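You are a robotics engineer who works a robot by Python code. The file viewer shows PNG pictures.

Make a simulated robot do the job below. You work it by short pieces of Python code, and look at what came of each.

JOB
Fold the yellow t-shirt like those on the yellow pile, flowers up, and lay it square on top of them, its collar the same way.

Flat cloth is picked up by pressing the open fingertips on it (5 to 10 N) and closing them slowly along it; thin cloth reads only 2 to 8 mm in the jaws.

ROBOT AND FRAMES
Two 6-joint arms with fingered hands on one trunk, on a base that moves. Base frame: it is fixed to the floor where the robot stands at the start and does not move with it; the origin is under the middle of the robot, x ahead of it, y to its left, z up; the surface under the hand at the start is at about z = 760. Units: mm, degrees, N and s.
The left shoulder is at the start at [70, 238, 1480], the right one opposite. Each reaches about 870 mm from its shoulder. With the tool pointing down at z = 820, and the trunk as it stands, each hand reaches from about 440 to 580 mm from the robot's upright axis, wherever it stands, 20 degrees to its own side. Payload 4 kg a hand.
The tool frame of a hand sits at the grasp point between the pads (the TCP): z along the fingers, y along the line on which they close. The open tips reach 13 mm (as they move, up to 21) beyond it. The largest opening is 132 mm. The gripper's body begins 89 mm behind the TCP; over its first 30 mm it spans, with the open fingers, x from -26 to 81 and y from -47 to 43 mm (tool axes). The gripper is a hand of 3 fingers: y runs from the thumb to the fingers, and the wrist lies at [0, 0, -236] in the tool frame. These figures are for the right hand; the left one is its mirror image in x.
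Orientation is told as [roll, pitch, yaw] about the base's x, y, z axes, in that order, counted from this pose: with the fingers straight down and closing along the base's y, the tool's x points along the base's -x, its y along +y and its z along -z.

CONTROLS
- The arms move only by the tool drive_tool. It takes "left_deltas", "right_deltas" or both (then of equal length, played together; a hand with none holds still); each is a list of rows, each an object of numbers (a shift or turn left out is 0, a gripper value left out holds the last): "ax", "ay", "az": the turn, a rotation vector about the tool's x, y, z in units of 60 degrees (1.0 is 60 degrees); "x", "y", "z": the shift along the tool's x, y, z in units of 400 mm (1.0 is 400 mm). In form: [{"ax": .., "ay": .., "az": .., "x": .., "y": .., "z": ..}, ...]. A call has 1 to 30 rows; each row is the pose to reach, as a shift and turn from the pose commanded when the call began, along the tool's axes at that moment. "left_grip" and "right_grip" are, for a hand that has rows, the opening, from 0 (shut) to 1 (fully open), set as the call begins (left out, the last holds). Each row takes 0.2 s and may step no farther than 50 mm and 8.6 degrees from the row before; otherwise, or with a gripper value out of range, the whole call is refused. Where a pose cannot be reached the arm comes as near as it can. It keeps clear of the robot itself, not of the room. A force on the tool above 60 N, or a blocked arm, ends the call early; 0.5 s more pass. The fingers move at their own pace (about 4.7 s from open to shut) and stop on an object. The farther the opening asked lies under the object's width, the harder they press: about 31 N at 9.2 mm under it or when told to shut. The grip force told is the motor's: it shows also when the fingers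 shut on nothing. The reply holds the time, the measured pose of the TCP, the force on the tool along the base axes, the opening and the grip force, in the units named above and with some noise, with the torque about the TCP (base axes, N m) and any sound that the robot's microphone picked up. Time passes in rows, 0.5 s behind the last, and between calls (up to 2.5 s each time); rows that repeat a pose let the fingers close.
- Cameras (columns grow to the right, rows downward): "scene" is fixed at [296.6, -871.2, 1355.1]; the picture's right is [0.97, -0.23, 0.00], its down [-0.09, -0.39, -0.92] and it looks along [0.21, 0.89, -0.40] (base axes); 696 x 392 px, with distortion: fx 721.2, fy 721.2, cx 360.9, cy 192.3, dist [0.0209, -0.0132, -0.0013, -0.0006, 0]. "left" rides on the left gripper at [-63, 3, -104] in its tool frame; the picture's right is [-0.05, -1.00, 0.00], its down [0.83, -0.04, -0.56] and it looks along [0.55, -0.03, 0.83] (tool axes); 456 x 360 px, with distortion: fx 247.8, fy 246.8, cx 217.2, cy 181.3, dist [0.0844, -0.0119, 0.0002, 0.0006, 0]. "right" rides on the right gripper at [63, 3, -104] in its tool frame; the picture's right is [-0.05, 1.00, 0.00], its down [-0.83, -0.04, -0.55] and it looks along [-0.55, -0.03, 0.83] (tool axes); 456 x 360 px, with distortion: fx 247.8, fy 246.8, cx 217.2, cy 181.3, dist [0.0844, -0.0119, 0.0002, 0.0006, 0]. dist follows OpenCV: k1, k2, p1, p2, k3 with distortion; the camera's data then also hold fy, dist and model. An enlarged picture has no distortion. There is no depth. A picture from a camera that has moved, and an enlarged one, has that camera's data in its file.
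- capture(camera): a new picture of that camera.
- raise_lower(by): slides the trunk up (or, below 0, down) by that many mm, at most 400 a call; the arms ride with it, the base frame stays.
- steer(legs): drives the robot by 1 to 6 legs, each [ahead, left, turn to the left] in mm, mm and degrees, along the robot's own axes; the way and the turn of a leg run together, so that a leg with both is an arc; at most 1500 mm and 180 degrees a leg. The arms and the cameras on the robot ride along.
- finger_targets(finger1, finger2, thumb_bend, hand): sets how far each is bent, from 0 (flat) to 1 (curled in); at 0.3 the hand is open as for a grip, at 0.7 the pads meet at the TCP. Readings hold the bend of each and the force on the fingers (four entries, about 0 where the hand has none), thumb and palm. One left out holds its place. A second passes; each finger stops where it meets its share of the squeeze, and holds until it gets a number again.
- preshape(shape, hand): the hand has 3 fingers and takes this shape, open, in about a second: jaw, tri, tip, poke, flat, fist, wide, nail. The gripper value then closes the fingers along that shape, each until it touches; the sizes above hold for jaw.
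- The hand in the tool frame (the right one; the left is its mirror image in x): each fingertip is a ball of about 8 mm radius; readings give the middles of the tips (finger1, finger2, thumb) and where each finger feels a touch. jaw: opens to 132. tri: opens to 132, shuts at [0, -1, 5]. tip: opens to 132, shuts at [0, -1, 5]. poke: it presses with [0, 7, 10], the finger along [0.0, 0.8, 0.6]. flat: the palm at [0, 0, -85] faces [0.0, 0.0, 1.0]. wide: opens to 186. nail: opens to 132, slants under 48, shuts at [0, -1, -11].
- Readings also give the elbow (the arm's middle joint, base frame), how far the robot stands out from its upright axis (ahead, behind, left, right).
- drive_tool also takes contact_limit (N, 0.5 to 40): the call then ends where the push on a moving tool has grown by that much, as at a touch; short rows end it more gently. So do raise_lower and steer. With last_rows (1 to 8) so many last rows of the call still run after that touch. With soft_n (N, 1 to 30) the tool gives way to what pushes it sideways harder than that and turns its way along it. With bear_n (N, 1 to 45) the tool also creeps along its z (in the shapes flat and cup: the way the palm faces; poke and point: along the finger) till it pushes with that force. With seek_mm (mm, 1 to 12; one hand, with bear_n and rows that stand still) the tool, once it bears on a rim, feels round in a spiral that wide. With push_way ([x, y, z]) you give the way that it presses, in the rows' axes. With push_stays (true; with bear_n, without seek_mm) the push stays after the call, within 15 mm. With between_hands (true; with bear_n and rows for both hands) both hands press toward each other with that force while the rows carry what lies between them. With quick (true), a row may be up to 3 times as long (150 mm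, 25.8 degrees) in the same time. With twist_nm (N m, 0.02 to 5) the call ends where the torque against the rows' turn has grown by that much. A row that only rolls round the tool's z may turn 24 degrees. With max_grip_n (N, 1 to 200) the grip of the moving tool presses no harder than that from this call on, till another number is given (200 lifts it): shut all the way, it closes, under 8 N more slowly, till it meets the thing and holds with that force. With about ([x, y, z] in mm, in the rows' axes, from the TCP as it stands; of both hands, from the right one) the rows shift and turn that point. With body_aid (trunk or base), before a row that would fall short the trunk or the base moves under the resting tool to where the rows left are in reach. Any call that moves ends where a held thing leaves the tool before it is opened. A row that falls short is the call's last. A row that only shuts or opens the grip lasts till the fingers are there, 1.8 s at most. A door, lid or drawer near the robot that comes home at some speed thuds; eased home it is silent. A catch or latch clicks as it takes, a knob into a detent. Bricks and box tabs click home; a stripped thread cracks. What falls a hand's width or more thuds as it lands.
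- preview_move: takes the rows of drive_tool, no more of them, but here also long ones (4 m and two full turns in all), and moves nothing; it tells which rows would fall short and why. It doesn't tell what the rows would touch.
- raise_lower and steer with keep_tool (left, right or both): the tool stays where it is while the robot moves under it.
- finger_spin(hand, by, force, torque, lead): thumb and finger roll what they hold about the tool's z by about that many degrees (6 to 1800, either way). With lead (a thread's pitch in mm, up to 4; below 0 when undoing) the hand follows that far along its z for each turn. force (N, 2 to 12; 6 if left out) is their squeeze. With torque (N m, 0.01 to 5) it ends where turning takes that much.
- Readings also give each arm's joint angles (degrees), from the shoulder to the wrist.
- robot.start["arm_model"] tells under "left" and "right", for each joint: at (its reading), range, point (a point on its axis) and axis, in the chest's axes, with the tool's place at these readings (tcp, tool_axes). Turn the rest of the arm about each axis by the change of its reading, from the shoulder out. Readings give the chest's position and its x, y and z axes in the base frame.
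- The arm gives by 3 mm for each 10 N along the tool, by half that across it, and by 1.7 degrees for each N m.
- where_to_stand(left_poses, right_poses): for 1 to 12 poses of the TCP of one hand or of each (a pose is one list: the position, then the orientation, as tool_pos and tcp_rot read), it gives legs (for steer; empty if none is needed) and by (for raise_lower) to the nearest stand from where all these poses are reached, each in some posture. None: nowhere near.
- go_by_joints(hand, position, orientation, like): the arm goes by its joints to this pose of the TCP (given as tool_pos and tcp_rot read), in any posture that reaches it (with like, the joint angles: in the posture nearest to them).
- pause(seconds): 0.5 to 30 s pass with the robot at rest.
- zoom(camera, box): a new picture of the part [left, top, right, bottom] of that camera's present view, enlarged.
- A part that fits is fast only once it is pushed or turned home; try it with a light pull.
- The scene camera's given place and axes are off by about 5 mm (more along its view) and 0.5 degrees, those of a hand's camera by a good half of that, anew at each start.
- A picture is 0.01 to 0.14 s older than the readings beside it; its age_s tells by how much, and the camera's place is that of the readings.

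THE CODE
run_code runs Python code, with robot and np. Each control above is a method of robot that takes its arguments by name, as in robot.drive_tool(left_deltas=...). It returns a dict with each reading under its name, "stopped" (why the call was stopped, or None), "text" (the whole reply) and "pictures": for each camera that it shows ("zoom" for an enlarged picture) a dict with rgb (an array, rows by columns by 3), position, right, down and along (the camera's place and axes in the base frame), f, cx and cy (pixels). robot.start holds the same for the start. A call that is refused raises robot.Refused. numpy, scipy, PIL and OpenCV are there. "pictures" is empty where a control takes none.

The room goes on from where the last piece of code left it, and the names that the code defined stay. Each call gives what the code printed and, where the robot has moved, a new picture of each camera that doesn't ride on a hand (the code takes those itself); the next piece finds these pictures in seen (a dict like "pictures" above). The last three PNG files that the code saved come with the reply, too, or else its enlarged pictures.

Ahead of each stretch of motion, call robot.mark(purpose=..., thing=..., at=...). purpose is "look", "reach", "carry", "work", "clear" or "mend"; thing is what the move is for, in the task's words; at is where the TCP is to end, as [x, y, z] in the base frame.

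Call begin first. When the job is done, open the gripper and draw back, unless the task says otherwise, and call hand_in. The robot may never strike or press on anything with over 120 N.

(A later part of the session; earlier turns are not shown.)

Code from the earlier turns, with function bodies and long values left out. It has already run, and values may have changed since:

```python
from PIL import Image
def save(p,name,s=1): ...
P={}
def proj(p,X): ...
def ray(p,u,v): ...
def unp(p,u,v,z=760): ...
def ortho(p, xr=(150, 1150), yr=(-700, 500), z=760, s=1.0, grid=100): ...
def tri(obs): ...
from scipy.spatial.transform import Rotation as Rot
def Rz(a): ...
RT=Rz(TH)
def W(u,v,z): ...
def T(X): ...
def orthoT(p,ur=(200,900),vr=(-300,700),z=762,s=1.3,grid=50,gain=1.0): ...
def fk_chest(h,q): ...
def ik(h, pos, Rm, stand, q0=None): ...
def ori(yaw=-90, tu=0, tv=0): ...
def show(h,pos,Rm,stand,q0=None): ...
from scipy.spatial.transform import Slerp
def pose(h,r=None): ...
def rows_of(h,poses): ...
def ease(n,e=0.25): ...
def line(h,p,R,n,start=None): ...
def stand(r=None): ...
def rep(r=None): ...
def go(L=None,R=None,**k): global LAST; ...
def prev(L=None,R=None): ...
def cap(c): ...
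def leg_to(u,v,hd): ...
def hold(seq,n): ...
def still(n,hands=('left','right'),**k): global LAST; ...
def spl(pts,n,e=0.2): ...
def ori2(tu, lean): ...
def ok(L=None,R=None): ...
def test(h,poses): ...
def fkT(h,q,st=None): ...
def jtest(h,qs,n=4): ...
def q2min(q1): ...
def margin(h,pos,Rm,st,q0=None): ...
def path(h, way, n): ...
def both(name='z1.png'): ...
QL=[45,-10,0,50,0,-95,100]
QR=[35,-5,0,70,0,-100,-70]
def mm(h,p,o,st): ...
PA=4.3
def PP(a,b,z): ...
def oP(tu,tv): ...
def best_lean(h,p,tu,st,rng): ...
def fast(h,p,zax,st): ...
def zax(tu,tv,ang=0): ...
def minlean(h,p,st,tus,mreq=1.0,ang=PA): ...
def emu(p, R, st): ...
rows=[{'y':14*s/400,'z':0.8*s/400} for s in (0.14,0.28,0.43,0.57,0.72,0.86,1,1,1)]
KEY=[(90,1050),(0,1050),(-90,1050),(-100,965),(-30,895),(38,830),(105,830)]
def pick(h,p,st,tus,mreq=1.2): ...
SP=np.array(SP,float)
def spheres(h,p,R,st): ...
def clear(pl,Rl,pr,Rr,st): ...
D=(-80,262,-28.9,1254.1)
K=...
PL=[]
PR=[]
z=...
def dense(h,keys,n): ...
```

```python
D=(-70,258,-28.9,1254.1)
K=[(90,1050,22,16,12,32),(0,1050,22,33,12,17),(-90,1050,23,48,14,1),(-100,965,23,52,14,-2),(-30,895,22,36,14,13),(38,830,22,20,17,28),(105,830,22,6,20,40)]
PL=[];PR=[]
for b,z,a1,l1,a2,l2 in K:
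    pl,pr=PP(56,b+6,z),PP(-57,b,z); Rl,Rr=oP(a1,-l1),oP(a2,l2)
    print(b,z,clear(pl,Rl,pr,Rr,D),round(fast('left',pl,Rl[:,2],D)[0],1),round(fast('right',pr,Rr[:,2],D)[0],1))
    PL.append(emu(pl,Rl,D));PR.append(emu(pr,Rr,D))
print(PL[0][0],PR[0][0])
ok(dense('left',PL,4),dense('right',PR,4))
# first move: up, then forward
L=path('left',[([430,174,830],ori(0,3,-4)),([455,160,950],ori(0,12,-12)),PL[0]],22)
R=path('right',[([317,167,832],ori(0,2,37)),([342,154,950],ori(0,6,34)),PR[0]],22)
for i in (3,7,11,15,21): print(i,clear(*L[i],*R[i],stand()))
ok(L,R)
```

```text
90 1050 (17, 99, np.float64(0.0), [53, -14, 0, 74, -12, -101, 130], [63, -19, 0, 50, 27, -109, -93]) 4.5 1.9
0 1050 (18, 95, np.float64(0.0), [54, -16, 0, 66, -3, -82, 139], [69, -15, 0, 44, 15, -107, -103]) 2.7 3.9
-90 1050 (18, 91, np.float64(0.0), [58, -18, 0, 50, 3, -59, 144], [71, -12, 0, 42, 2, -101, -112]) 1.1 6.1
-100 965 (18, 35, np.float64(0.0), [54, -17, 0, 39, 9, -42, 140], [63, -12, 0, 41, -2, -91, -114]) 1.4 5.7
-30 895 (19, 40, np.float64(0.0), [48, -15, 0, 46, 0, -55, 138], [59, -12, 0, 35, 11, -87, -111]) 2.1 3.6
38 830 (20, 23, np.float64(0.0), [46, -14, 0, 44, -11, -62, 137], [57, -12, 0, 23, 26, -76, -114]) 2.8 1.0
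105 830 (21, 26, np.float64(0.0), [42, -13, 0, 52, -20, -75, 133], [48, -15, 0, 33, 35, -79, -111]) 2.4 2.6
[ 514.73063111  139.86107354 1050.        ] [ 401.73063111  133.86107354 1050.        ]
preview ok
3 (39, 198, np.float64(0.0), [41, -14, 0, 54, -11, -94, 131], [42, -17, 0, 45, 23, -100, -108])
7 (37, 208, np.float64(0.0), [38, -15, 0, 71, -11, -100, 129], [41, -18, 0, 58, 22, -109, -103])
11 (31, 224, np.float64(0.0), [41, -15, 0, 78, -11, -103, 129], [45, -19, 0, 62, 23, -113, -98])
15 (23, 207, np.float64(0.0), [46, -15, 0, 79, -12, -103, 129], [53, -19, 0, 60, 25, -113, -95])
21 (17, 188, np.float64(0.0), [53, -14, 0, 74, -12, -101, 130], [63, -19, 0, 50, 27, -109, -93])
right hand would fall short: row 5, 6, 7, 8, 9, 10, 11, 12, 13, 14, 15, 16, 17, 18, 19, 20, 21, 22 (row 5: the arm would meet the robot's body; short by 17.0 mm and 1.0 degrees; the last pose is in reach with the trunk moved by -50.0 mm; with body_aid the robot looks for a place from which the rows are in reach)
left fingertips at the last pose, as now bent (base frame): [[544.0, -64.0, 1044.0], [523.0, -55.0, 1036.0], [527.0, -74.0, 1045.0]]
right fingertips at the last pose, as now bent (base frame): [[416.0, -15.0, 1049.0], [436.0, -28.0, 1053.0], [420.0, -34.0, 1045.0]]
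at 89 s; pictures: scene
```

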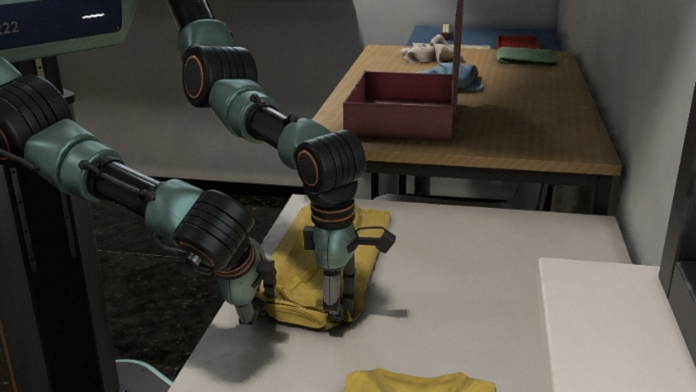

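```python
def part(h,goal,s):
    p0,Rr=pose(h); return p0+(goal[0]-p0)*s,Slerp([0,1],Rot.from_matrix([Rr,goal[1]]))(s).as_matrix()
gl=part('left',PL[0],0.4); gr=part('right',PR[0],0.38)
gl=(gl[0]+[0,-1,2],gl[1]); print(gl[0],gr[0])
L=line('left',*gl,9); R=line('right',*gr,9)
if ok(L,R):
    robot.mark(purpose='carry',thing='yellow t-shirt',at=(RT@PP(-57,-90,1050)).round().tolist())
    r=go(L,R); both()
    z=robot.zoom(camera='scene',box=[210,170,470,370]); save(z['pictures']['zoom'],'z2.png',2)
```

```text
[462.9307524  159.85461738 888.44      ] [347.97011233 154.65221886 887.746     ]
preview ok
t 92.2 stopped None stand [-150.9  418.6  -33.2 1254.1]
  l [461.5 160.8 885.7] z-axis [ 0.16 -0.07 -0.98] y-axis [-0.02  1.   -0.08] F [-0.4  0.1 -0.2] w 0.7 g 30.6 q [43, -15, 0, 64, -14, -98, 131]
  r [347.6 154.6 888.9] z-axis [ 0.08  0.58 -0.81] y-axis [0.01 0.81 0.58] F [ 0.2  0.2 -0.4] w 0.7 g 31.1 q [46, -18, 0, 51, 24, -105, -103]
at 92 s; pictures: scene, z1.png, z2.png
```

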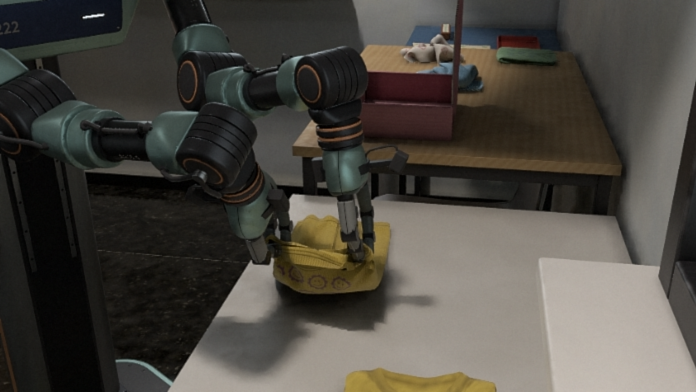

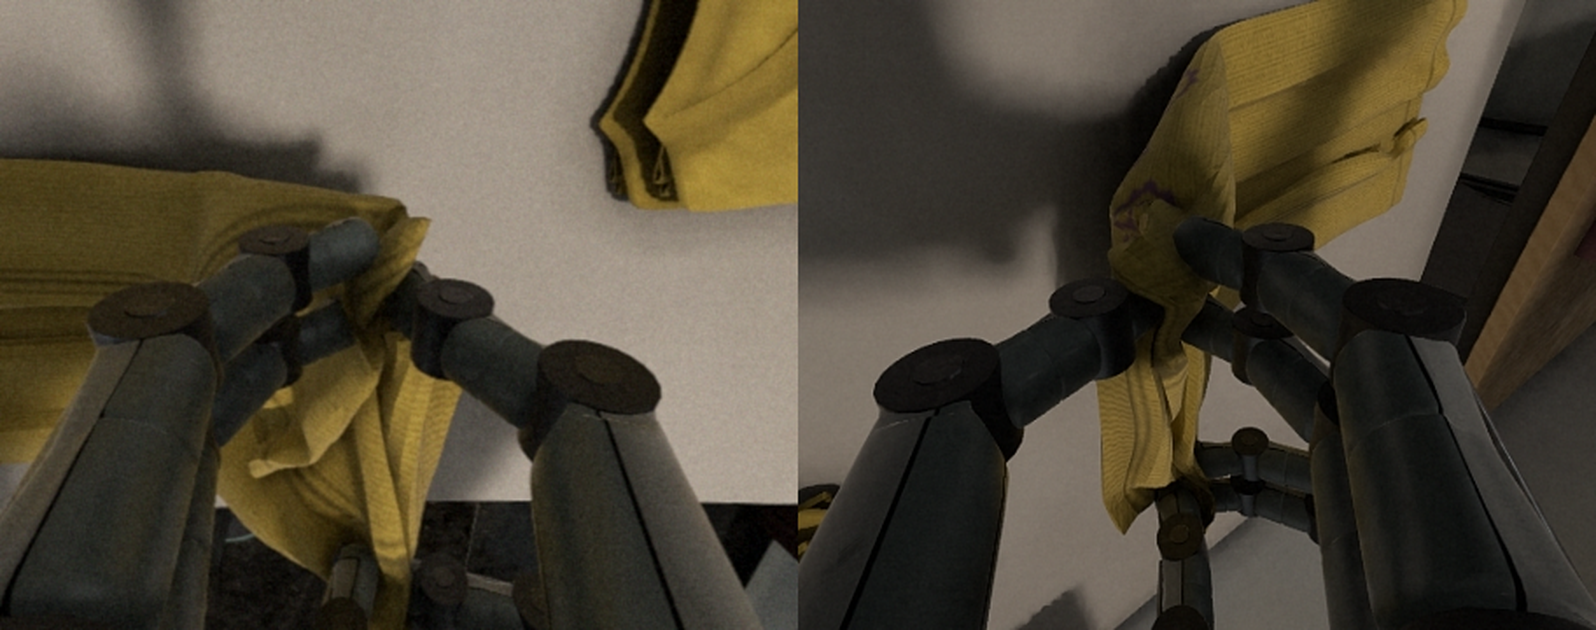

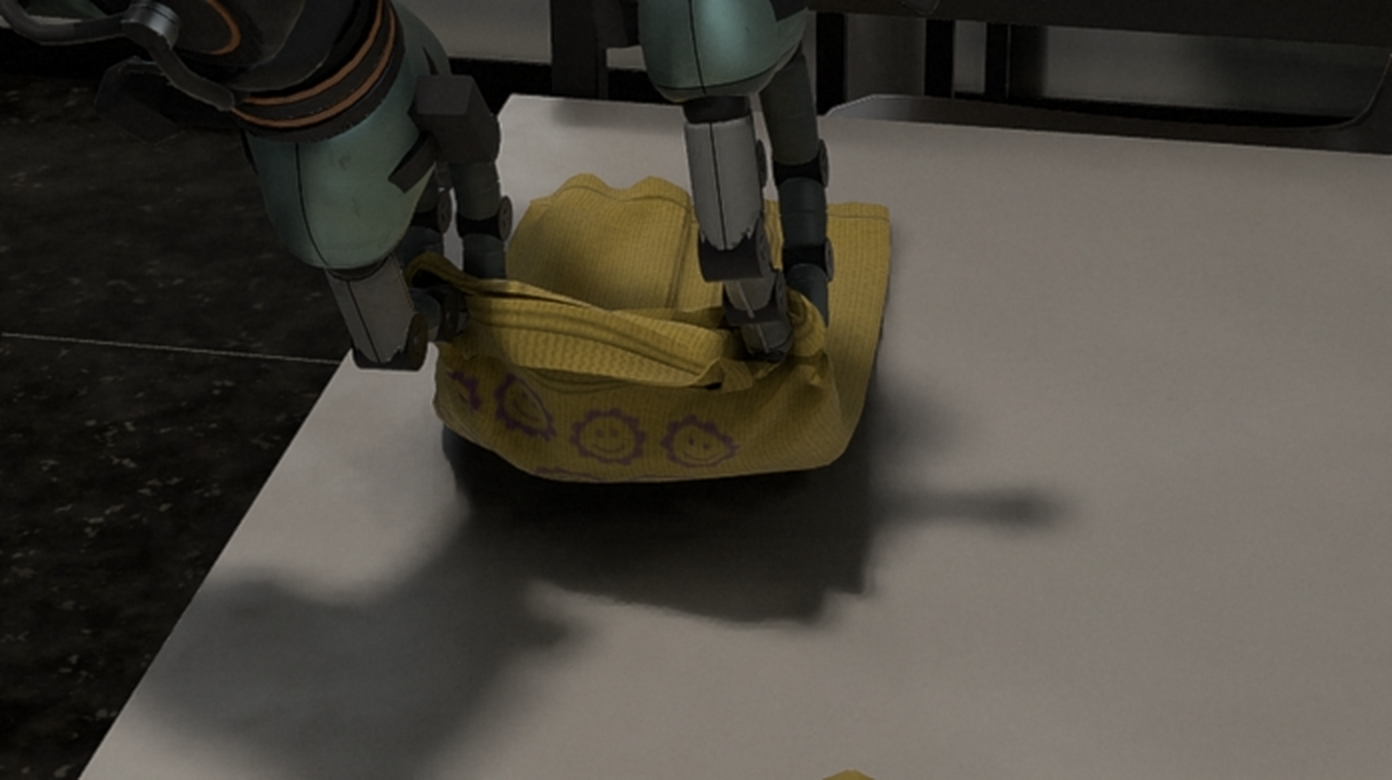

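```python
gl=(PL[0][0]+[0,0,-8],PL[0][1]); gr=(PR[0][0]+[0,0,-8],PR[0][1])
L=line('left',*gl,11); R=line('right',*gr,11)
if ok(L,R):
    r=go(L,R); both()
    z=robot.zoom(camera='scene',box=[230,90,530,370]); save(z['pictures']['zoom'],'z2.png',2.4)
```

```text
preview ok
t 95.6 stopped None stand [-150.9  418.6  -33.2 1254.1]
  l [ 514.7  140.3 1041.2] z-axis [ 0.38 -0.25 -0.89] y-axis [ 0.    0.96 -0.27] F [-0.8  0.  -0.4] w 0.7 g 31.3 q [52, -14, 0, 75, -12, -100, 130]
  r [ 400.5  133.7 1041.2] z-axis [ 0.21  0.52 -0.83] y-axis [-0.    0.85  0.53] F [ 0.4  0.1 -0.4] w 0.7 g 30.9 q [62, -19, 0, 52, 27, -109, -94]
at 96 s; pictures: scene, z1.png, z2.png
```

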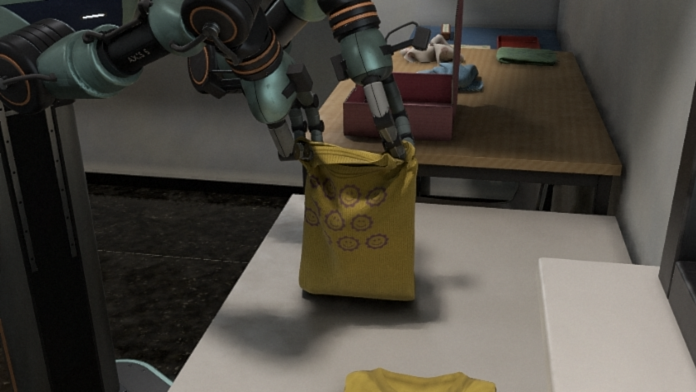

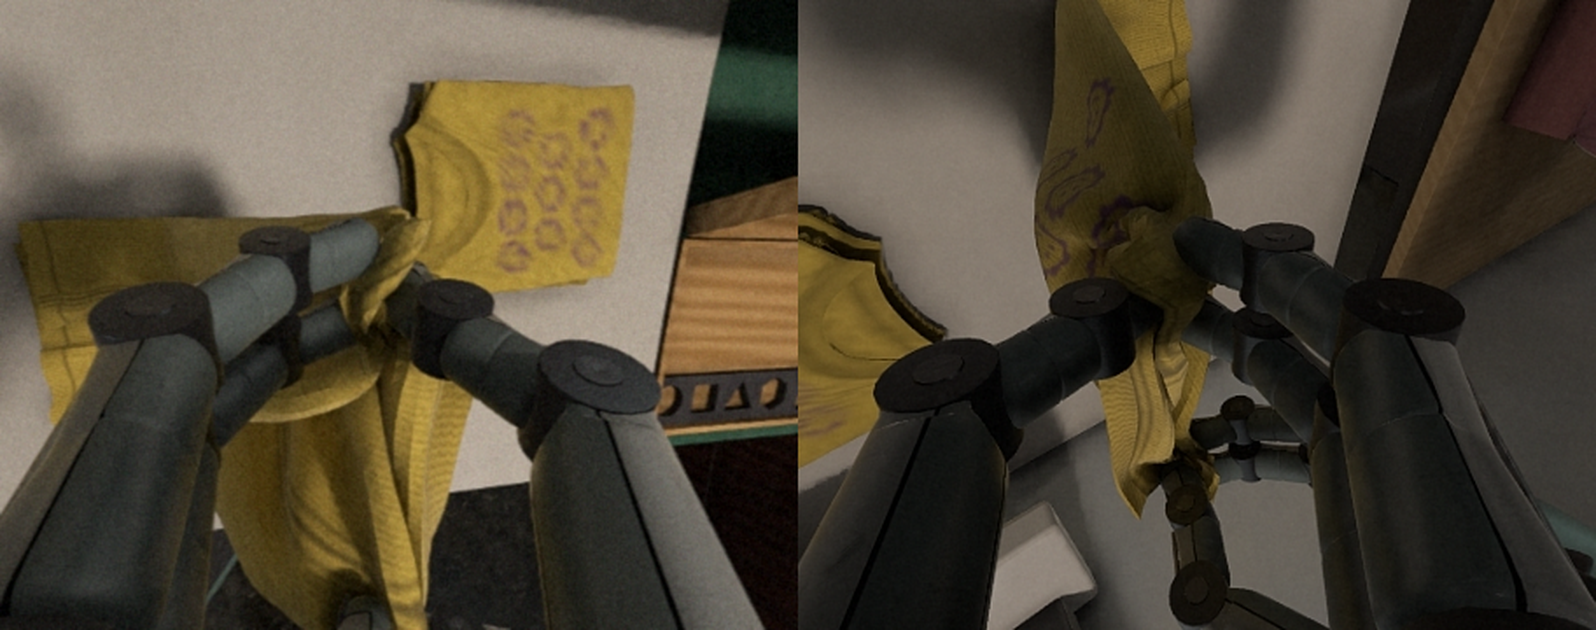

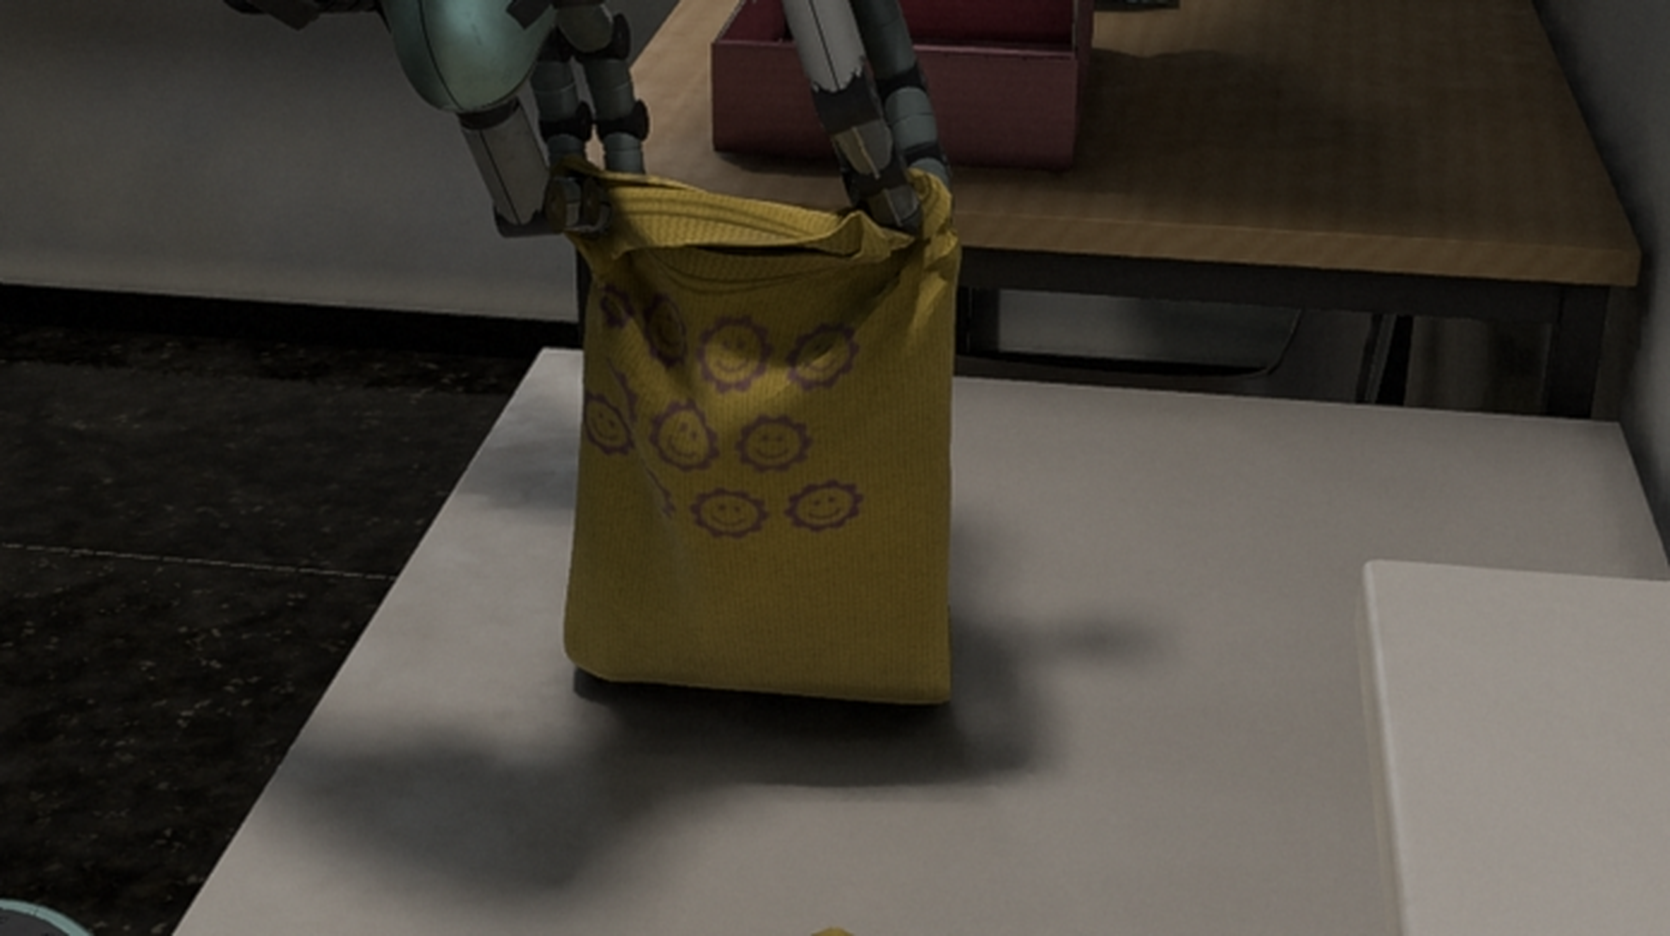

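```python
PILE2=P['left']
Image.fromarray(orthoT(P['left'],ur=(300,720),vr=(100,420),z=766,s=2.2,gain=1.3,grid=25)).save('z1.png')
Image.fromarray(orthoT(P['left'],ur=(440,700),vr=(-220,80),z=790,s=3,gain=1.2,grid=25)).save('z2.png')
```

```text
at 96 s; pictures: z1.png, z2.png
```

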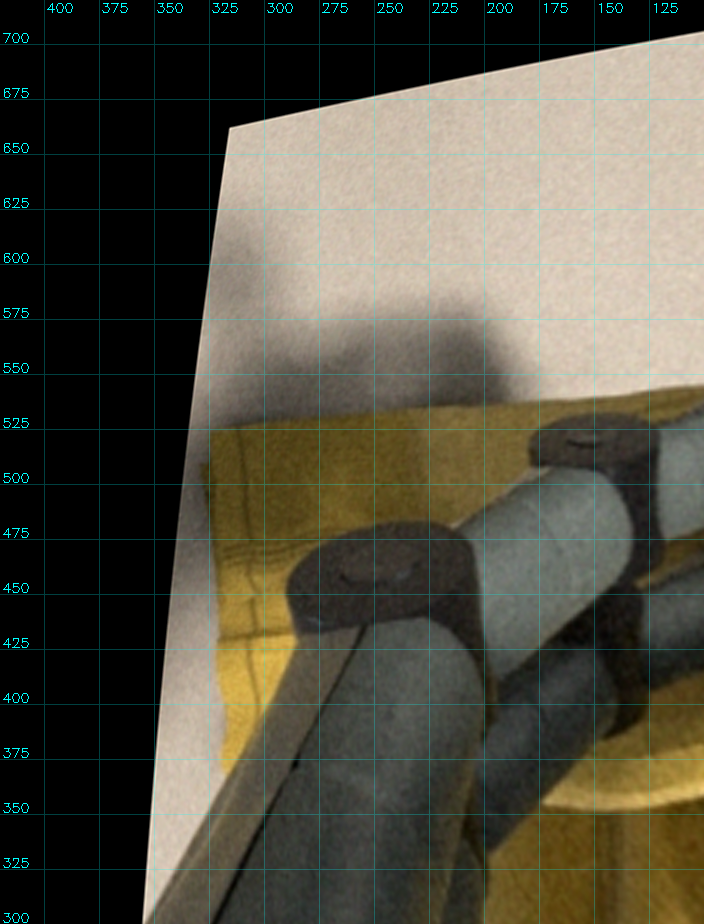

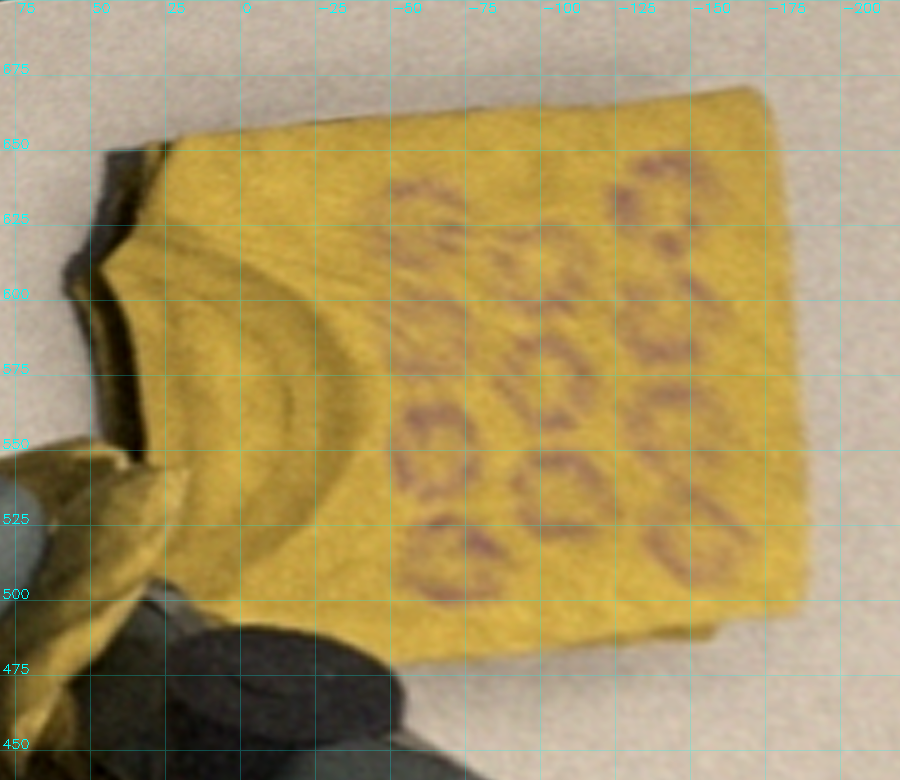

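```python
PA=4.6; PC=np.array([568.5,-72,0]); RP=Rz(PA)
D=(-68,256,-28.6,1254.1)
leg=leg_to(*D[:3]); print(leg)
LAST=robot.steer(legs=[leg]); rep(); both()
def pp(X): return RP.T@(np.asarray(X)-PC)
print(pp(pose('left')[0]),pp(pose('right')[0]))
z=robot.zoom(camera='scene',box=[280,100,600,392]); save(z['pictures']['zoom'],'z2.png',2.4)
Image.fromarray(orthoT(P['left'],ur=(420,720),vr=(-220,260),z=768,s=2.2,gain=1.3,grid=25)).save('z3.png')
```

```text
[154.6774547426928, -97.00279972327981, 4.600000000000001]
t 98.1 stopped None stand [ -71.4  257.7  -28.5 1254.1]
  l [ 620.8   31.  1042.1] z-axis [ 0.39 -0.22 -0.89] y-axis [-0.08  0.96 -0.27] F [-0.6  0.1 -0.1] w 0.7 g 31.0 q [52, -14, 0, 75, -12, -100, 130]
  r [ 507.5   14.9 1041.6] z-axis [ 0.16  0.54 -0.83] y-axis [-0.07  0.84  0.53] F [ 0.4  0.3 -0.3] w 0.7 g 30.6 q [62, -19, 0, 52, 27, -109, -94]
[  60.37569164   98.49966082 1042.1       ] [ -53.78989626   91.46982864 1041.6       ]
at 99 s; pictures: scene, z1.png, z2.png, z3.png
```

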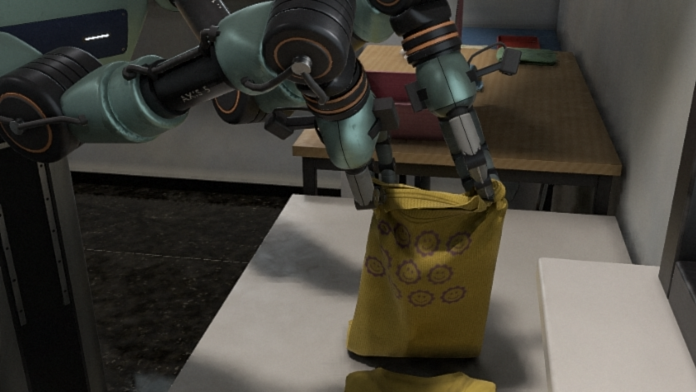

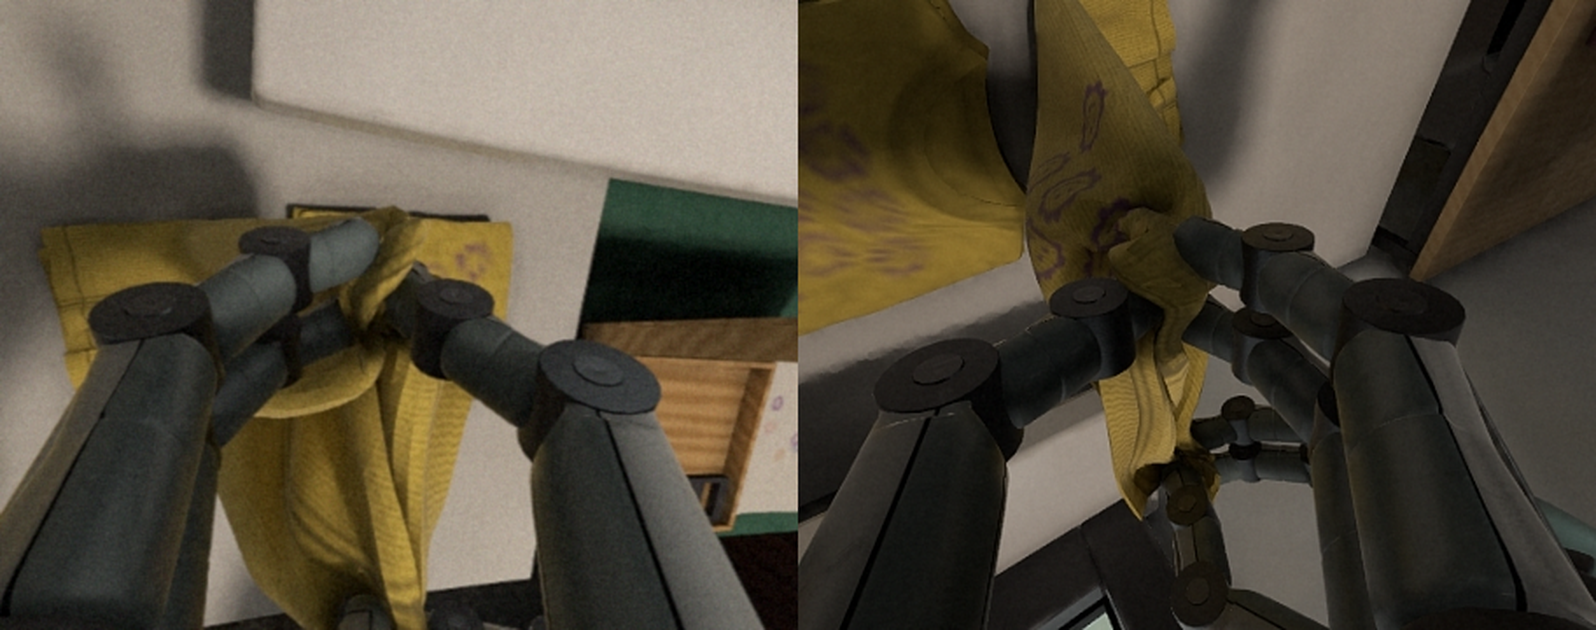

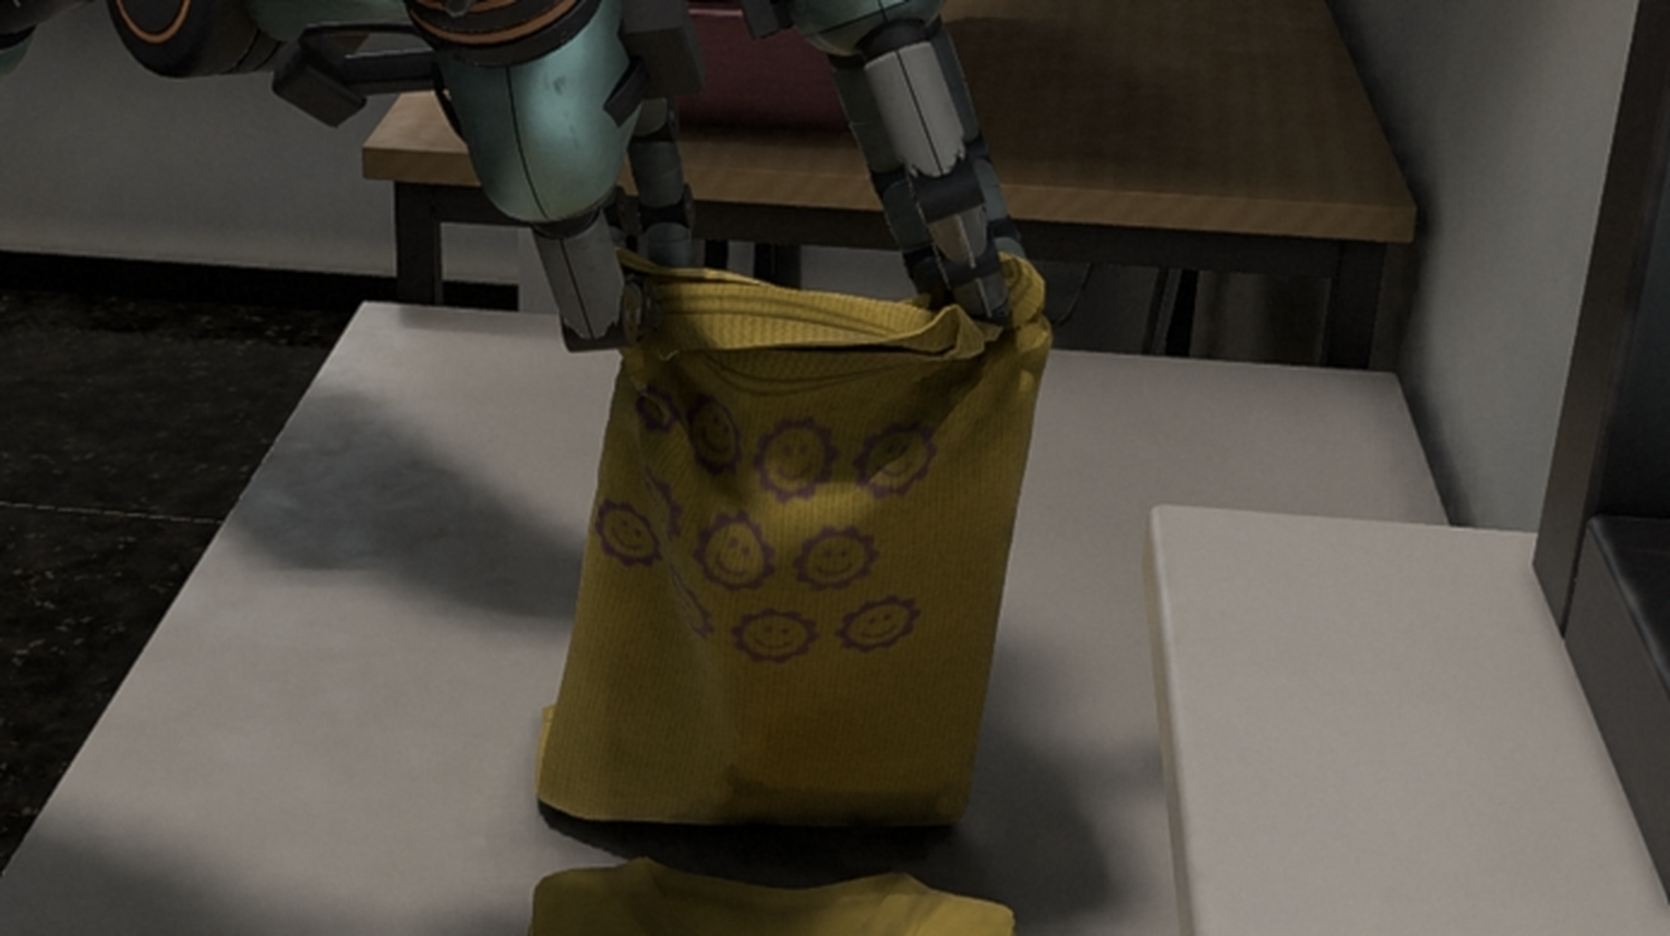

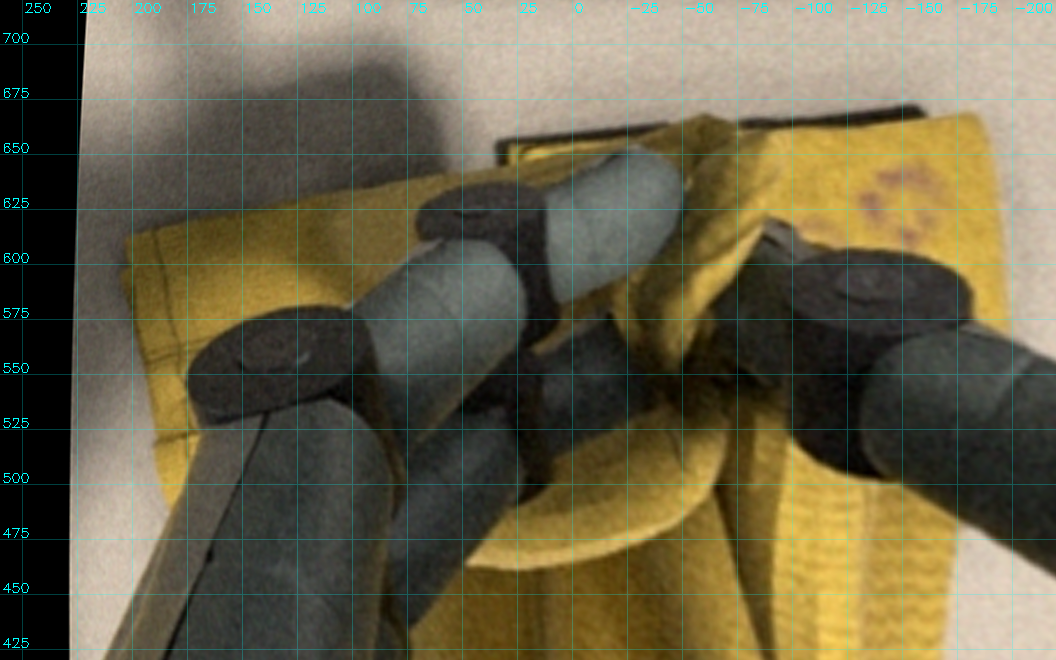

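```python
def KP(b,z,a1,l1,a2,l2,da=3,db=7): return (PP(57+da,b+db,z),oP(a1,-l1)),(PP(-57+da,b,z),oP(a2,l2))
def follow(keys,n):
    L=path('left',[k[0] for k in keys],n); R=path('right',[k[1] for k in keys],n)
    for i in sorted(set([n//3,2*n//3,n-1])): print(i,clear(*L[i],*R[i],stand()))
    return L,R
L,R=follow([KP(30,1066,22,28,12,22,5),KP(-60,1073,23,43,13,6,5)],13)
if ok(L,R):
    r=go(L,R); both()
    z=robot.zoom(camera='scene',box=[280,100,600,392]); save(z['pictures']['zoom'],'z2.png',2)
    a=orthoT(P['left'],ur=(440,700),vr=(-220,120),z=793,s=2.2,gain=1.3,grid=25); b=orthoT(P['right'],ur=(440,700),vr=(-220,120),z=793,s=2.2,gain=1.5,grid=25)
    Image.fromarray(np.hstack([a,b])).save('z3.png')
```

```text
4 (19, 105, np.float64(0.0), [56, -14, 0, 67, -5, -91, 136], [70, -16, 0, 42, 22, -107, -98])
8 (19, 109, np.float64(0.0), [58, -16, 0, 60, -1, -78, 141], [74, -14, 0, 38, 13, -105, -105])
12 (18, 109, np.float64(0.0), [60, -17, 0, 53, 2, -68, 144], [76, -12, 0, 36, 7, -102, -109])
preview ok
t 102.0 stopped None stand [ -71.4  257.7  -28.5 1254.2]
  l [ 634.7 -119.9 1073.4] z-axis [ 0.44 -0.6  -0.67] y-axis [-0.06  0.73 -0.68] F [-0.1  0.3 -0.6] w 0.7 g 30.7 q [58, -18, 0, 58, 1, -70, 144]
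  r [ 521.5 -135.8 1073. ] z-axis [ 0.21  0.12 -0.97] y-axis [-0.08  0.99  0.1 ] F [ 0.1  0.1 -0.2] w 0.3 g 30.9 q [73, -13, 0, 42, 7, -106, -108]
at 102 s; pictures: scene, z1.png, z2.png, z3.png
```

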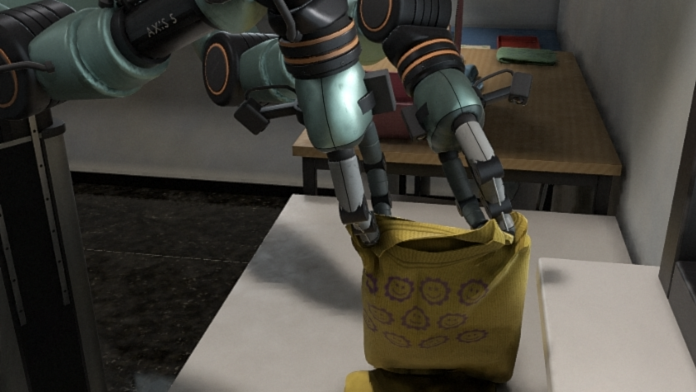

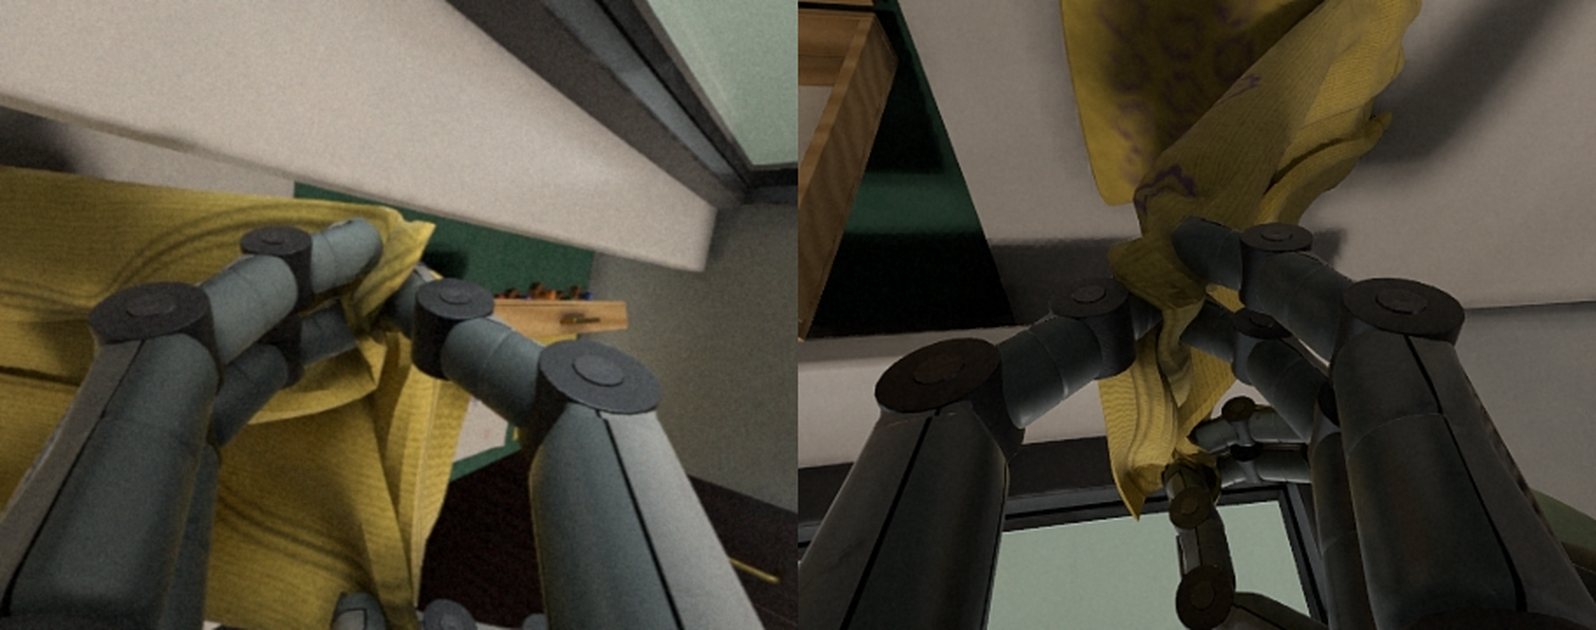

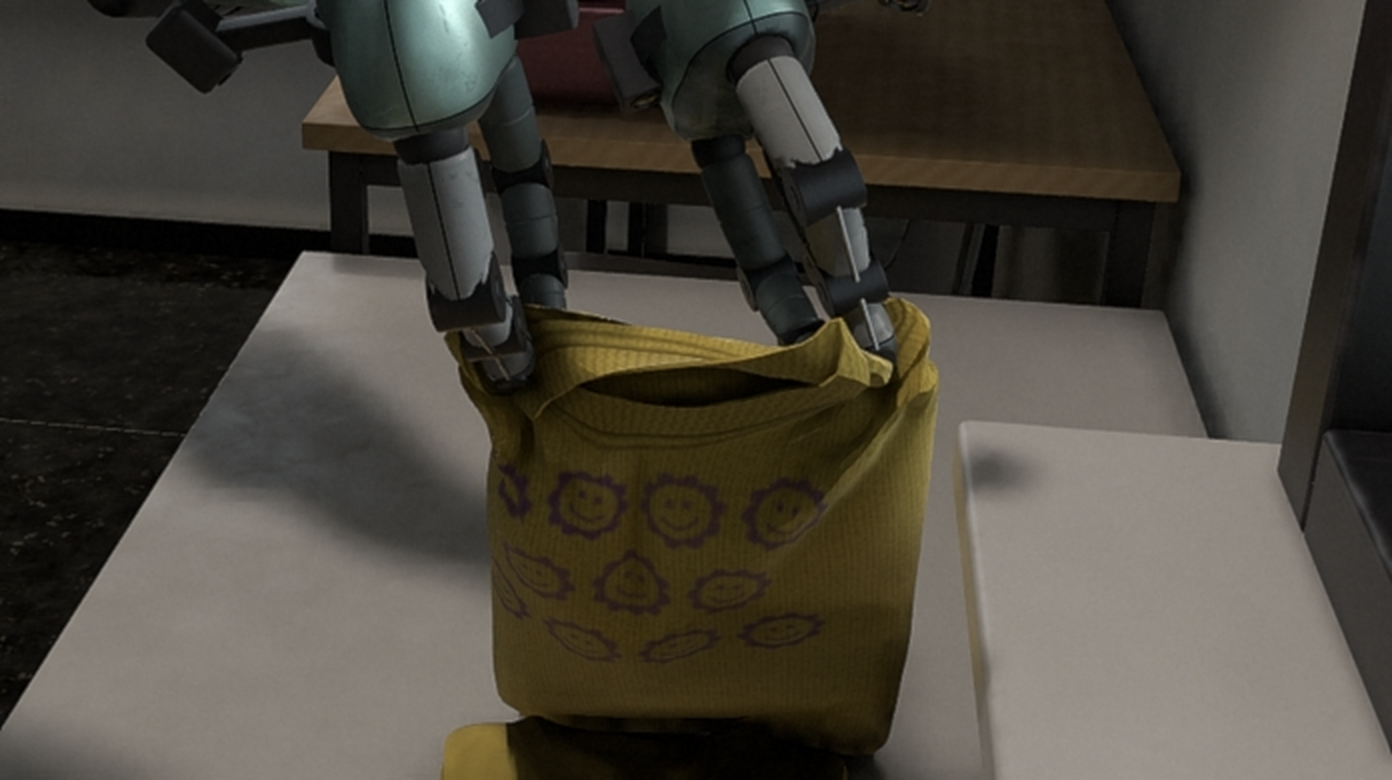

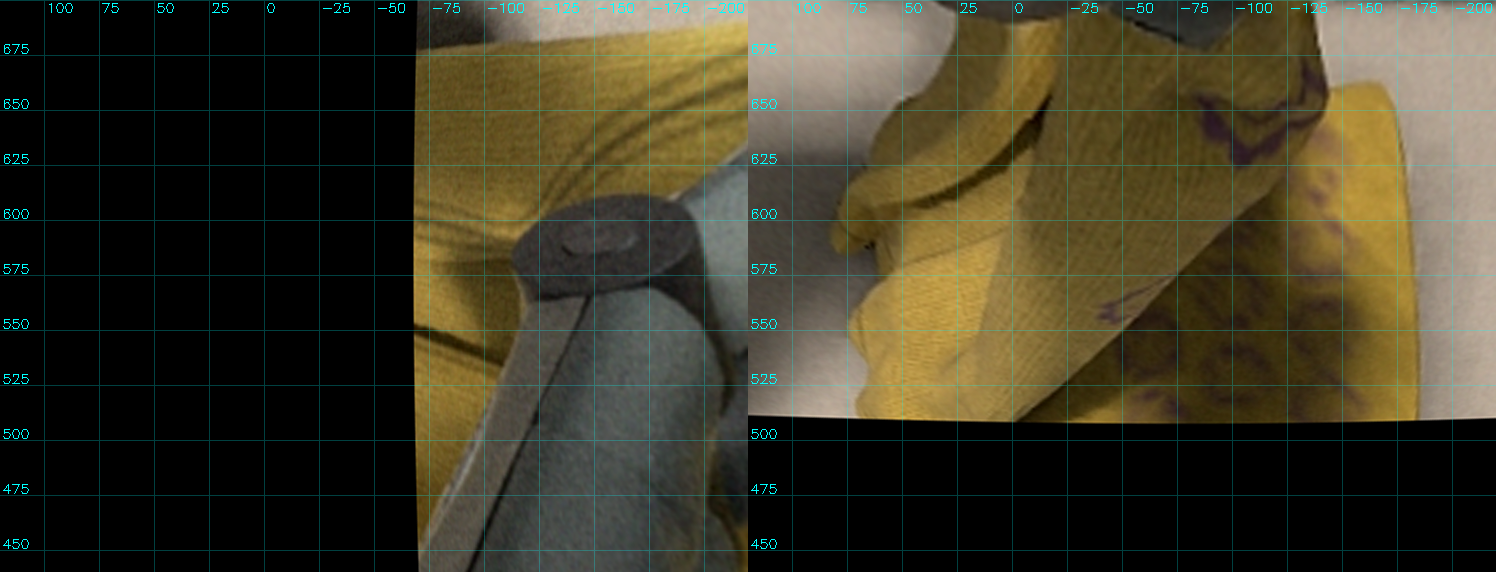

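```python
z=robot.zoom(camera='right',box=[210,0,380,150]); save(z['pictures']['zoom'],'z1.png',2.4)
z=robot.zoom(camera='scene',box=[330,310,540,392]); save(z['pictures']['zoom'],'z2.png',2)
sc=cap('scene')
def unpv(p,x,y,v):
    d=T(ray(p,x,y)); o=T(p['position']); return o+d*(v-o[1])/d[1]
for v in (20,0,-30): print(v,pp(unpv(sc,366,364,v)).round(),pp(unpv(sc,513,380,v)).round())
print('pile',pp(T(unp(sc,346,378,790))).round(),pp(T(unp(sc,495,384,790))).round())
```

```text
20 [-65.  98. 809.] [110.  83. 808.]
0 [-64.  77. 824.] [107.  64. 823.]
-30 [-61.  47. 847.] [102.  34. 846.]
pile [-89.  93. 790.] [ 91.  97. 790.]
at 102 s; pictures: z1.png, z2.png
```

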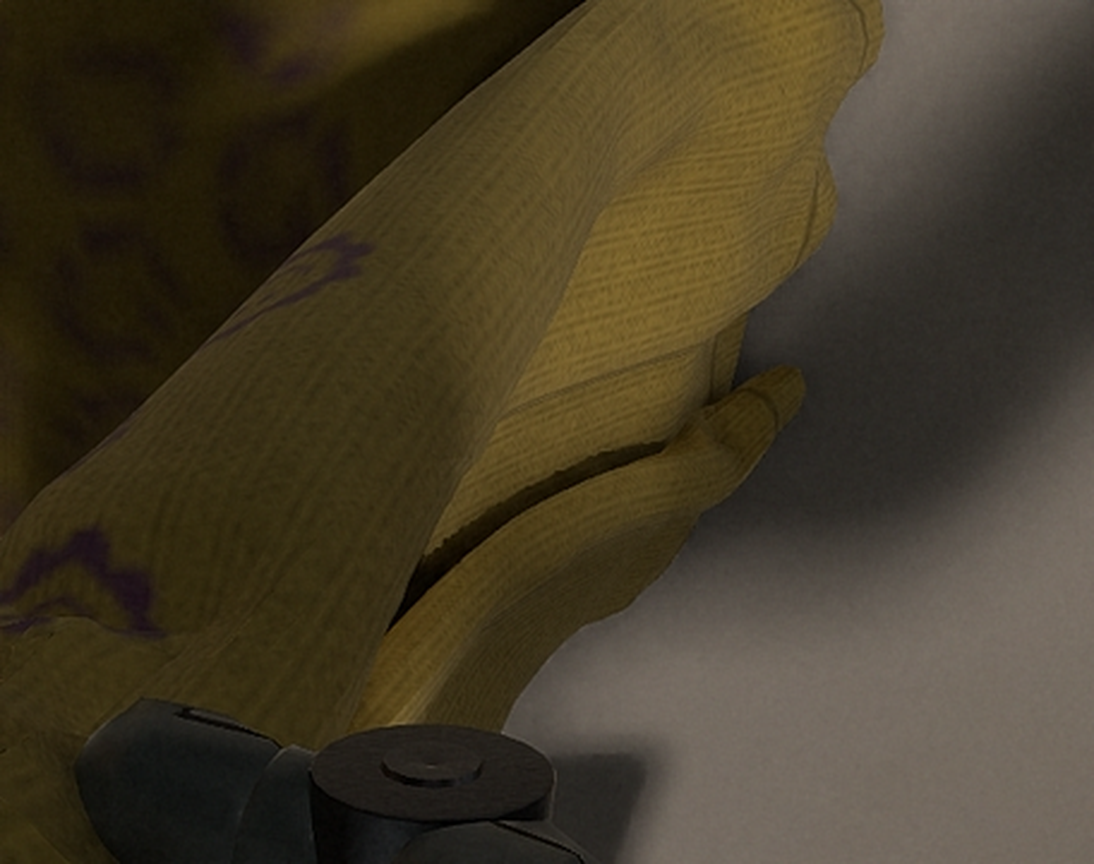

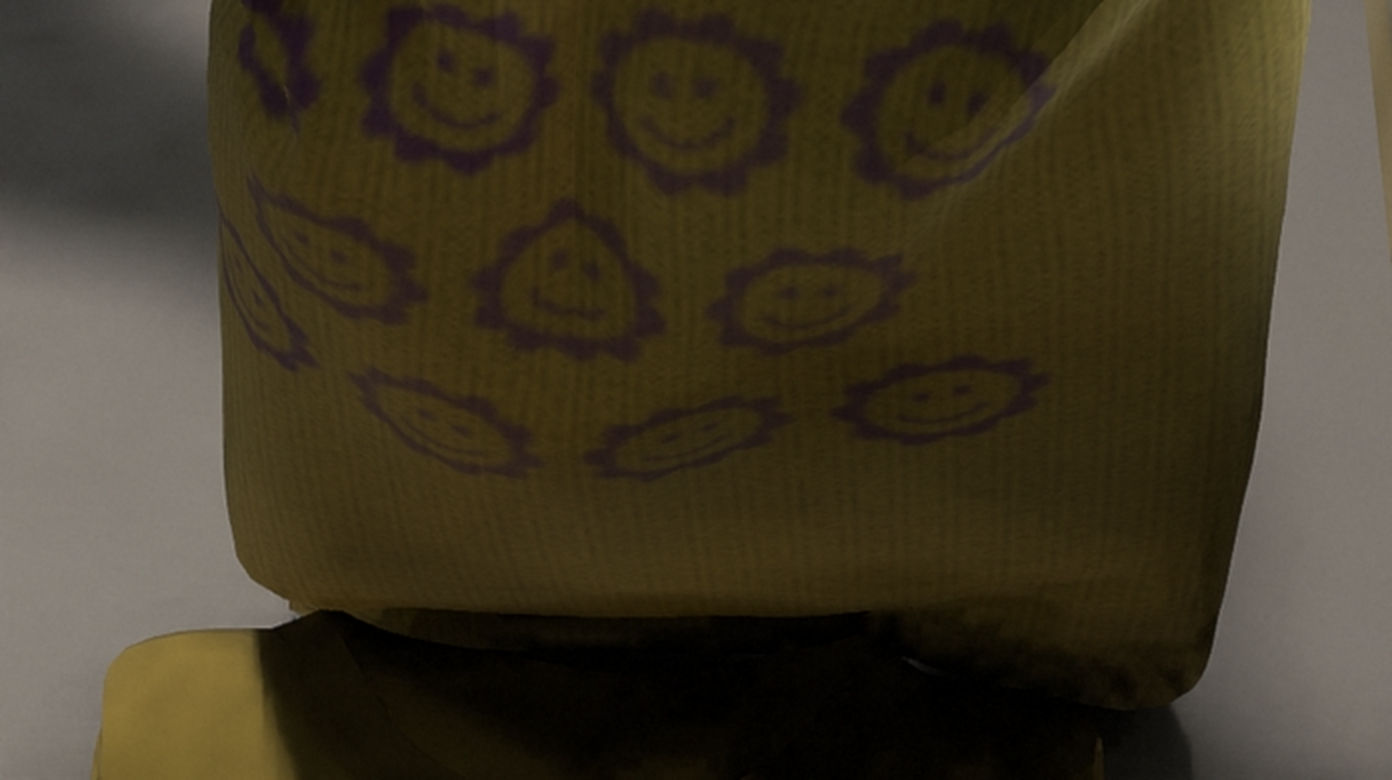

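```python
L,R=follow([KP(-75,1076,22,48,12,2,-17),KP(-96,1072,21,53,10,-3,-22)],7)
if ok(L,R):
    r=go(L,R); cap('left'); cap('right')
    z=robot.zoom(camera='right',box=[130,0,380,200]); save(z['pictures']['zoom'],'z1.png',2.4)
    z=robot.zoom(camera='scene',box=[320,220,560,392]); save(z['pictures']['zoom'],'z2.png',2)
    a=orthoT(P['left'],ur=(440,700),vr=(-220,120),z=793,s=2.2,gain=1.3,grid=25); b=orthoT(P['right'],ur=(440,700),vr=(-220,120),z=793,s=2.2,gain=1.5,grid=25)
    Image.fromarray(np.hstack([a,b])).save('z3.png')
```

```text
2 (20, 119, np.float64(0.0), [57, -19, 0, 58, 3, -67, 144], [72, -12, 0, 46, 4, -108, -110])
4 (21, 119, np.float64(0.0), [56, -19, 0, 58, 5, -63, 144], [71, -12, 0, 47, 0, -108, -112])
6 (21, 116, np.float64(0.0), [56, -20, 0, 55, 7, -60, 144], [72, -12, 0, 45, -3, -107, -113])
left hand would fall short: row 5, 6, 7 (row 5: the arm would meet the robot's body; short by 11.0 mm and 3.0 degrees; the last pose is in reach with the trunk moved by -50.0 mm; with body_aid the robot looks for a place from which the rows are in reach)
left fingertips at the last pose, as now bent (base frame): [[517.0, -380.0, 1066.0], [494.0, -376.0, 1060.0], [503.0, -386.0, 1074.0]]
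right fingertips at the last pose, as now bent (base frame): [[385.0, -340.0, 1065.0], [407.0, -348.0, 1069.0], [391.0, -358.0, 1070.0]]
at 102 s; pictures: scene
```

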